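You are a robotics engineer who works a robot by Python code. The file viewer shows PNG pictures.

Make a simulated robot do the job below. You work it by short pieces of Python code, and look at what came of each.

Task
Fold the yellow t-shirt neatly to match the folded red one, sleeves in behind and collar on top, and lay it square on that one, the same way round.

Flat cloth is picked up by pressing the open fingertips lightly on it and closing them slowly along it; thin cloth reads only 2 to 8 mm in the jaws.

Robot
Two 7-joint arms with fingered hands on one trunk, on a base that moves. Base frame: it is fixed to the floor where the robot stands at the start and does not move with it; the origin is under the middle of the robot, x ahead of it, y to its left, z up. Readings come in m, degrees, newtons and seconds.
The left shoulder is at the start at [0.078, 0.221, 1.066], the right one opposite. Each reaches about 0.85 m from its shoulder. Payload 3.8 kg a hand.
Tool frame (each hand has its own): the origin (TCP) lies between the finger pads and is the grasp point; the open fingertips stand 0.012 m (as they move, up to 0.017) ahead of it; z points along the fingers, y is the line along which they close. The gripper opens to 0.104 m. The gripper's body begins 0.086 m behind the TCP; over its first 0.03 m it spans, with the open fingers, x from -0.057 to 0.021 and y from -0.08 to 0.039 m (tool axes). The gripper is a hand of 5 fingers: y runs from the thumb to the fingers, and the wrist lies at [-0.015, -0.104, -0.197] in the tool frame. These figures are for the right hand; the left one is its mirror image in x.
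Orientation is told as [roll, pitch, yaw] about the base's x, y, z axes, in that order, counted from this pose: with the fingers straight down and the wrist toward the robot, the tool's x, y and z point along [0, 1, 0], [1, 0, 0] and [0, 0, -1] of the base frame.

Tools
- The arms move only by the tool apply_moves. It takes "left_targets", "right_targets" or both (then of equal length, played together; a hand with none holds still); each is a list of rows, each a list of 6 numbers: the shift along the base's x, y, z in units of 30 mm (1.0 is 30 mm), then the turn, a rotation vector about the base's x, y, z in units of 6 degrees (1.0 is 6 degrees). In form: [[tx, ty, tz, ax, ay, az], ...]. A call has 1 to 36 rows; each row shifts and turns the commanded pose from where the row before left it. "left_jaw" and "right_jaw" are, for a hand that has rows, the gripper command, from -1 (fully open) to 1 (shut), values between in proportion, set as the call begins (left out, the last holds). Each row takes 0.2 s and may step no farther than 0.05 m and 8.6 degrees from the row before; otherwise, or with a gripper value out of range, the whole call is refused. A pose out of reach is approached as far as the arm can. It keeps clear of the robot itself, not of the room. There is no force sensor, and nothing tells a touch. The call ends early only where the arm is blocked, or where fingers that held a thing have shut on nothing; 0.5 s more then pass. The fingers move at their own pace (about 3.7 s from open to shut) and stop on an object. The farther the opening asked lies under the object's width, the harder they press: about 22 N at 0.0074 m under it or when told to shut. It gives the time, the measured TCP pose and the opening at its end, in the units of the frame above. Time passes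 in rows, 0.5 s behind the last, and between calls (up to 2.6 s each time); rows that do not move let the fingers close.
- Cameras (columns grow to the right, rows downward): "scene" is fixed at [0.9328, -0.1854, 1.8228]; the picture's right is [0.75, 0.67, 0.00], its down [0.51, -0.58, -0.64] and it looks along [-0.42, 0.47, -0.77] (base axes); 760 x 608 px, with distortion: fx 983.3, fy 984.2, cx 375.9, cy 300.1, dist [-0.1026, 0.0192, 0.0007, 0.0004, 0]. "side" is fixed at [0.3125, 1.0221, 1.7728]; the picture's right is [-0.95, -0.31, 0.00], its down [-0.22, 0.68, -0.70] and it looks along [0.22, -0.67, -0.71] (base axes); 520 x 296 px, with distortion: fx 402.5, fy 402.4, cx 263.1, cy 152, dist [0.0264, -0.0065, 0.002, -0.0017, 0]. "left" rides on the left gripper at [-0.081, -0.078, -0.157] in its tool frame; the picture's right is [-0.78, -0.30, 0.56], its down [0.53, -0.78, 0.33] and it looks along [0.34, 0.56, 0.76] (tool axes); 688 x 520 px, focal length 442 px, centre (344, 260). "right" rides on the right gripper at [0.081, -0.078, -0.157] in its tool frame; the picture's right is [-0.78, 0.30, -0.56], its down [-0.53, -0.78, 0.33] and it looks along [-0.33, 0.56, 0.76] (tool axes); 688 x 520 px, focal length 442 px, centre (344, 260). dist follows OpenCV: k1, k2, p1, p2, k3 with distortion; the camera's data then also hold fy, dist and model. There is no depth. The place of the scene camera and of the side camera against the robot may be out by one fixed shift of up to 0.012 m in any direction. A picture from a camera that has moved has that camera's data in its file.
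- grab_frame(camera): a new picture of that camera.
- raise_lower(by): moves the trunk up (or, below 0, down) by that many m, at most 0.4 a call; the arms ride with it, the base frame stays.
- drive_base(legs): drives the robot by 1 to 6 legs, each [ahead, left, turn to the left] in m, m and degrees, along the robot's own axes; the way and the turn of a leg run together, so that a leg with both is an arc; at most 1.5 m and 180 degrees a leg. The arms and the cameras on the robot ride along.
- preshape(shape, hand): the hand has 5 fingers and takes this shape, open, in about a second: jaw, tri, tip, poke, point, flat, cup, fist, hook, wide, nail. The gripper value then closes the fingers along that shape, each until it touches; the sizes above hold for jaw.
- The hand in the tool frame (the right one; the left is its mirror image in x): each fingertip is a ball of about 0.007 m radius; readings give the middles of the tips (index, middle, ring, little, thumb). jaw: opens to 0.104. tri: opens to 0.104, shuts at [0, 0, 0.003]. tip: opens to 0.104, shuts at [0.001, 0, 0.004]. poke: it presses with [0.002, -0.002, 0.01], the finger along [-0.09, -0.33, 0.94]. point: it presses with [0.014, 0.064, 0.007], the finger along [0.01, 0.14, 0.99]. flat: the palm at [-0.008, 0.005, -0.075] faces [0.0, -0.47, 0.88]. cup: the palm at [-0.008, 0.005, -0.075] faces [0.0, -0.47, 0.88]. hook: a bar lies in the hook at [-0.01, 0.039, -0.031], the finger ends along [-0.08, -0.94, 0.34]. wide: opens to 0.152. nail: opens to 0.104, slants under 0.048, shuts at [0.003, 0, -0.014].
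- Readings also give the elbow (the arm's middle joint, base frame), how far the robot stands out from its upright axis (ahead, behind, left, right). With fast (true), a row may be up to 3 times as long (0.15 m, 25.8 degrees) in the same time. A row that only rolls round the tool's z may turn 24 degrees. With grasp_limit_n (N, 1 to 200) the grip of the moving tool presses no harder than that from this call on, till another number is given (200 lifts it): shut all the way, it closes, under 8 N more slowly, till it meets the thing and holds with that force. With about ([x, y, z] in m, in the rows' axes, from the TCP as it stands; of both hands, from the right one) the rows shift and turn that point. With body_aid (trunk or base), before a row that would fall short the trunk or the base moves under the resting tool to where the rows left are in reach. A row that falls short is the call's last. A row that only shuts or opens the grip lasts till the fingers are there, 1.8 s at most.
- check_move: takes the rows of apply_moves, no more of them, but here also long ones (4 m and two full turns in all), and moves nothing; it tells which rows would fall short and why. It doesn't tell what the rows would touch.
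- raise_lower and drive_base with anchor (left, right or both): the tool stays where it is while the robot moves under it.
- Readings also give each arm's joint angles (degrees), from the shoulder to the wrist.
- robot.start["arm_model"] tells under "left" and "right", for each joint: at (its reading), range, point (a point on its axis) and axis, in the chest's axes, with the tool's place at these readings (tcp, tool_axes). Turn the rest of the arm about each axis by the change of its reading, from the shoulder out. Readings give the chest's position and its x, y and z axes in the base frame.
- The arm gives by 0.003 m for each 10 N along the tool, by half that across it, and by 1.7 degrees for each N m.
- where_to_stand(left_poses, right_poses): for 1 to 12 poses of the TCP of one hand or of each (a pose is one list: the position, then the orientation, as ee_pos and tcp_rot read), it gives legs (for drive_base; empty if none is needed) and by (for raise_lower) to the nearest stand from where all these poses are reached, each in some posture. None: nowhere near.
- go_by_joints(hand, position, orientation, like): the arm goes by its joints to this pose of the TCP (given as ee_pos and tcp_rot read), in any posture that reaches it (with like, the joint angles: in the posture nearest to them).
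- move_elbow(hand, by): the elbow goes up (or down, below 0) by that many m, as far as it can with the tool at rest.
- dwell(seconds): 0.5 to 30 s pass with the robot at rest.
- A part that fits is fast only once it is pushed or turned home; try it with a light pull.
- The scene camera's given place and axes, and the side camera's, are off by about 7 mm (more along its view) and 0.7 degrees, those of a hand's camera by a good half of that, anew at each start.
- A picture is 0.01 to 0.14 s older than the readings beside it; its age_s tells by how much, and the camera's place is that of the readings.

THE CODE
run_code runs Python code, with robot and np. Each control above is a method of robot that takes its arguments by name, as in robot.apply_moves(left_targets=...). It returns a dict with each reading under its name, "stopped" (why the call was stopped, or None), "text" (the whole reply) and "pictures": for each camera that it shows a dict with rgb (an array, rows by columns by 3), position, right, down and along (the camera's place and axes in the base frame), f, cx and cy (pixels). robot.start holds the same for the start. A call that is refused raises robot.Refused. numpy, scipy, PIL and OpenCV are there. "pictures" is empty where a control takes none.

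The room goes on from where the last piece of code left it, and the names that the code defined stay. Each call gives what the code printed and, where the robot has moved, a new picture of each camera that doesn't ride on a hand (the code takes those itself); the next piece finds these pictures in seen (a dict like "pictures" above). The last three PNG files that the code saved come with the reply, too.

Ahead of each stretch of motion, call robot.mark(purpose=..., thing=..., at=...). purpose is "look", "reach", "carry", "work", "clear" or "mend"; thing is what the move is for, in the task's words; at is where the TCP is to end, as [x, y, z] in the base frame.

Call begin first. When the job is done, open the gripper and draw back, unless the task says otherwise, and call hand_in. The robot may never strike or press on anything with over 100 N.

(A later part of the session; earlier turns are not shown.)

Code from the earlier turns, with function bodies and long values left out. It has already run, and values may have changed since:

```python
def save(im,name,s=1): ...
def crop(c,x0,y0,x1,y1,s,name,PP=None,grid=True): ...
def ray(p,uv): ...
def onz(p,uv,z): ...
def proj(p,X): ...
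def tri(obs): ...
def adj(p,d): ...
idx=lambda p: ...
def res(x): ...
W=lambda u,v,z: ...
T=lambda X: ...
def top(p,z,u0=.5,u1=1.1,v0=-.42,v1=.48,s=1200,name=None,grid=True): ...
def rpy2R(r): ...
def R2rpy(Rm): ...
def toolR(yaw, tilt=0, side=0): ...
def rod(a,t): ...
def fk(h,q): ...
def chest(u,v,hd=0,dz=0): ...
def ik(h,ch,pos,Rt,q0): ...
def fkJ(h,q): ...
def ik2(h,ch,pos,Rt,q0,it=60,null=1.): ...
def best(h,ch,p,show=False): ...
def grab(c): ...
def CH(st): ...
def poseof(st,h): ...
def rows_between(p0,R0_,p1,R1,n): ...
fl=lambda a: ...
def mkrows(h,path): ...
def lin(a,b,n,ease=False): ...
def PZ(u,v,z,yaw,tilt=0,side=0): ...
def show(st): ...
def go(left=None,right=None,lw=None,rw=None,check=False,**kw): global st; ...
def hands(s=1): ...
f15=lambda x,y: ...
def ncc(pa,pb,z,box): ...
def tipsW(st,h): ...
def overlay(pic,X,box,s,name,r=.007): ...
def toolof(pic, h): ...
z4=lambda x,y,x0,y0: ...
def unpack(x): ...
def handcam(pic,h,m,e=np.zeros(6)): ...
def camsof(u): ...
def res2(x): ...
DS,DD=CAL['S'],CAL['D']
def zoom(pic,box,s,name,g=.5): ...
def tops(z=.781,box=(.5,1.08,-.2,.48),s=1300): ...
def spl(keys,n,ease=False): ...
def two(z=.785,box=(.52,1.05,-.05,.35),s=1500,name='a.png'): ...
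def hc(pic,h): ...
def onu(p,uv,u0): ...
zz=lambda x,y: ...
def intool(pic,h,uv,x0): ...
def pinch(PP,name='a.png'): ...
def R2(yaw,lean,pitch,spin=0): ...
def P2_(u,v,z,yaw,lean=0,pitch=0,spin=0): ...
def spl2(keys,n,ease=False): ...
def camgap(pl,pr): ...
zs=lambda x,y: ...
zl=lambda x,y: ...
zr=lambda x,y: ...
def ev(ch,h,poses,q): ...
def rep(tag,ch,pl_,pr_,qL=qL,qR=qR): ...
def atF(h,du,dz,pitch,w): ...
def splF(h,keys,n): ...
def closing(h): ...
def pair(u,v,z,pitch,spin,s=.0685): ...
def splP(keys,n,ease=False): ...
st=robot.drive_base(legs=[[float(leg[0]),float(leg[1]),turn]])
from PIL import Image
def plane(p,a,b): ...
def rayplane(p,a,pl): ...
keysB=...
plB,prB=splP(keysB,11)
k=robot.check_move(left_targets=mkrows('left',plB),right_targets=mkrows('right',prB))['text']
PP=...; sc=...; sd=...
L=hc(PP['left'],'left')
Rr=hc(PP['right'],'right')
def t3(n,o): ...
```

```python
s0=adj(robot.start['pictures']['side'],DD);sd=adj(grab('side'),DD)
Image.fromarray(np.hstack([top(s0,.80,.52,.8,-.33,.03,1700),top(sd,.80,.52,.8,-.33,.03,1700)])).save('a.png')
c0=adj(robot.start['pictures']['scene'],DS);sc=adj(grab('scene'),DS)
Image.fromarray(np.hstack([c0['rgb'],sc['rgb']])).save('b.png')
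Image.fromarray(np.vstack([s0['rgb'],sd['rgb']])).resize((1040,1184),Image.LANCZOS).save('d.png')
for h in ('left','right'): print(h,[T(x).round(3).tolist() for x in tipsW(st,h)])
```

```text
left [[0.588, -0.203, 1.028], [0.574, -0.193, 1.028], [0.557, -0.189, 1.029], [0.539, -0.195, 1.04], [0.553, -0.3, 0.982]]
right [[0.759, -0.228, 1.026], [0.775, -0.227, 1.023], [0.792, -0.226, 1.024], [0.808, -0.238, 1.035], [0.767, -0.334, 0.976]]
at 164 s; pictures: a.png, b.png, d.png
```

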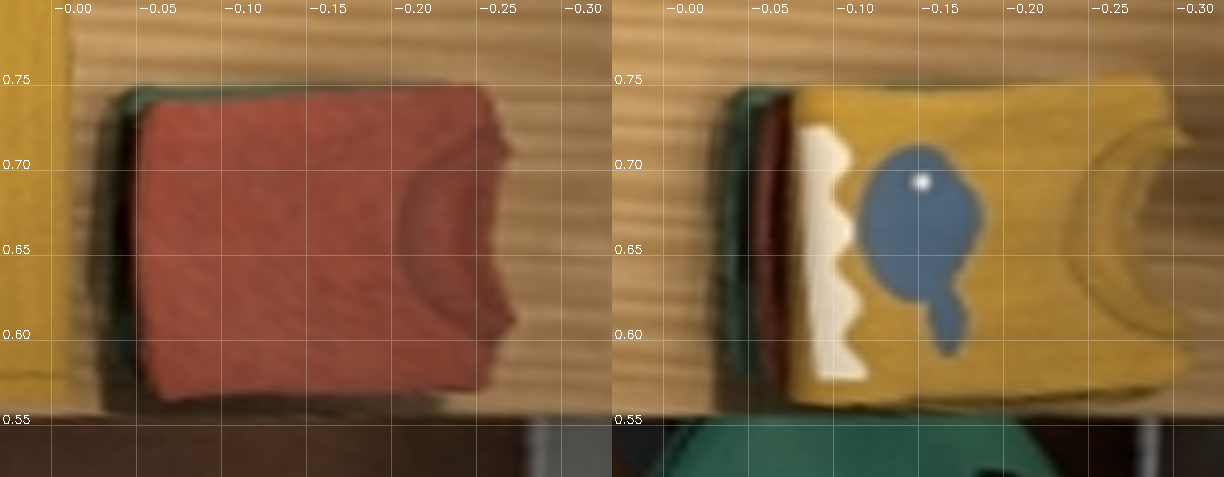

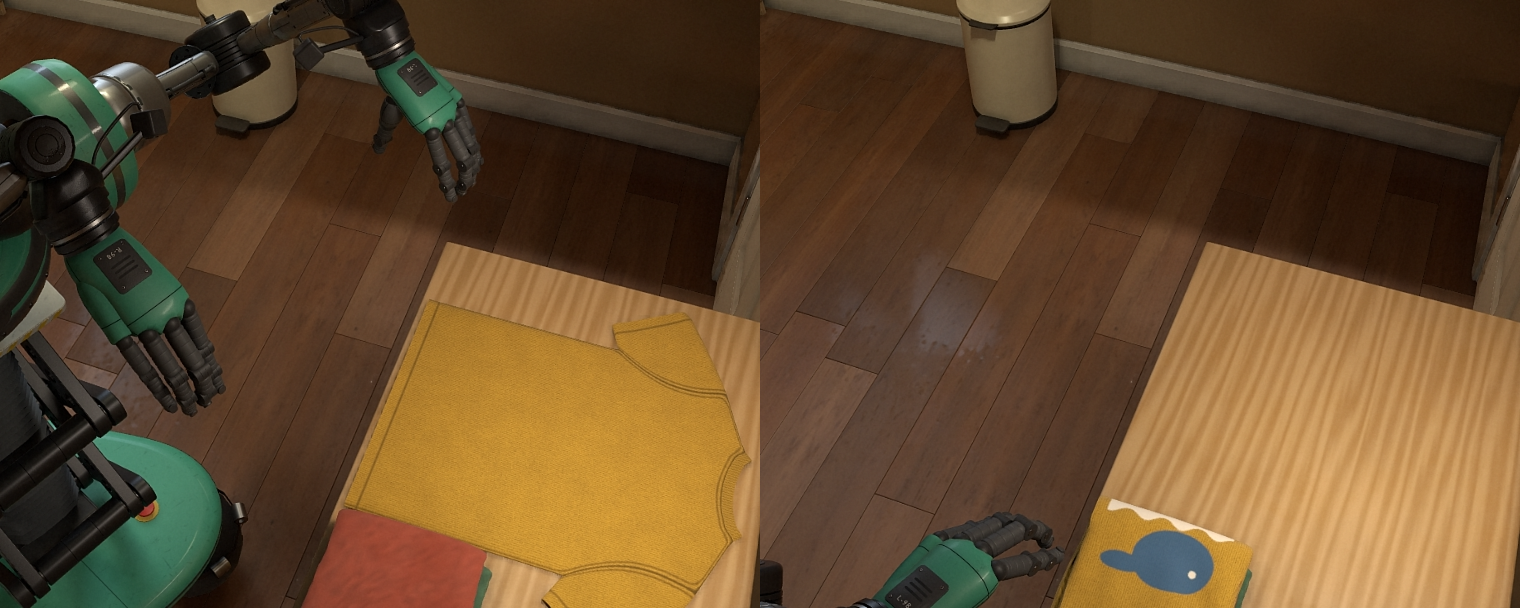

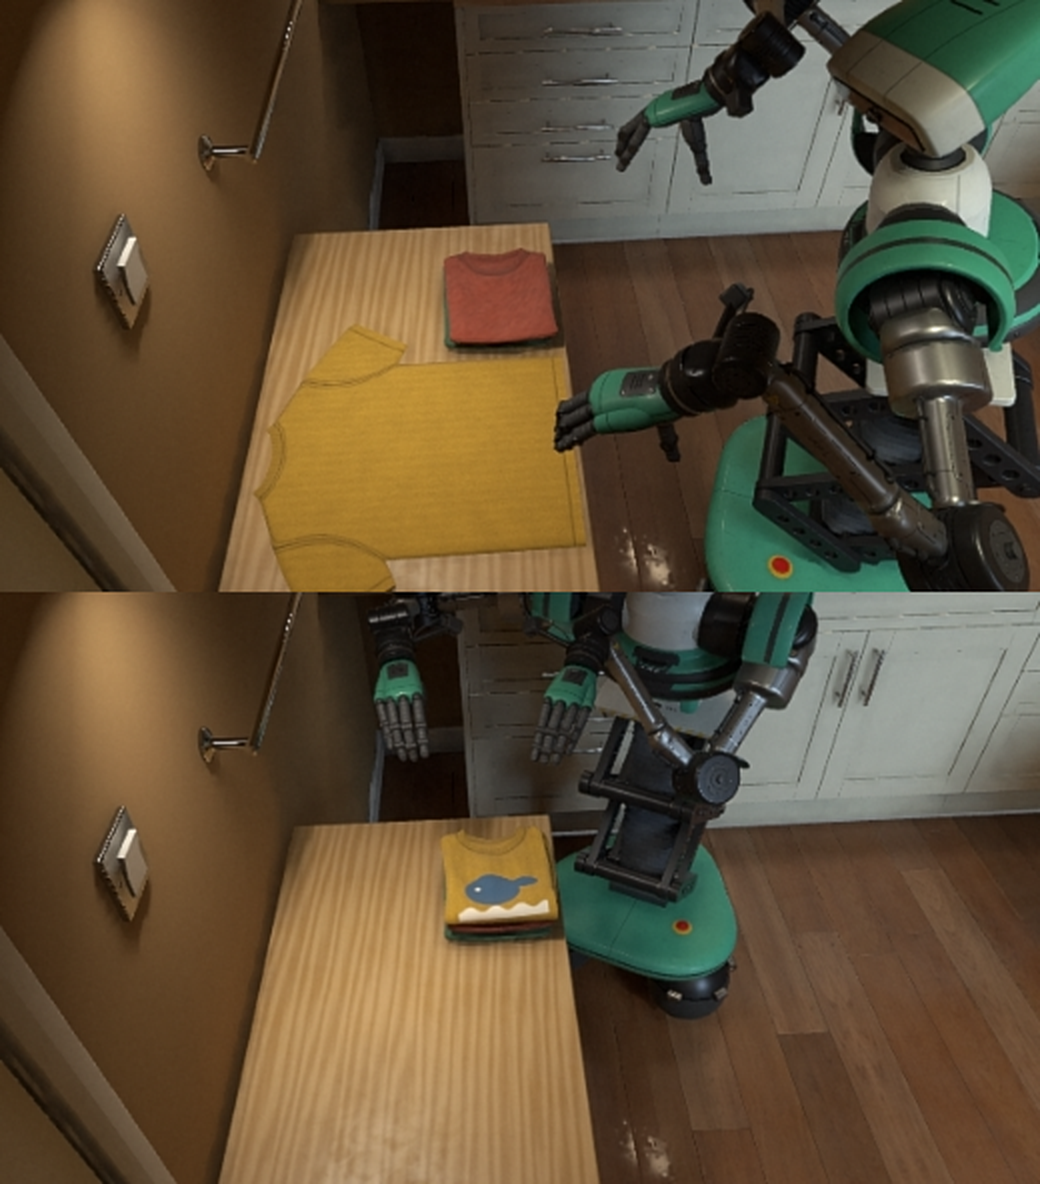

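Request:
hand_in()

```text
Handed in.
```

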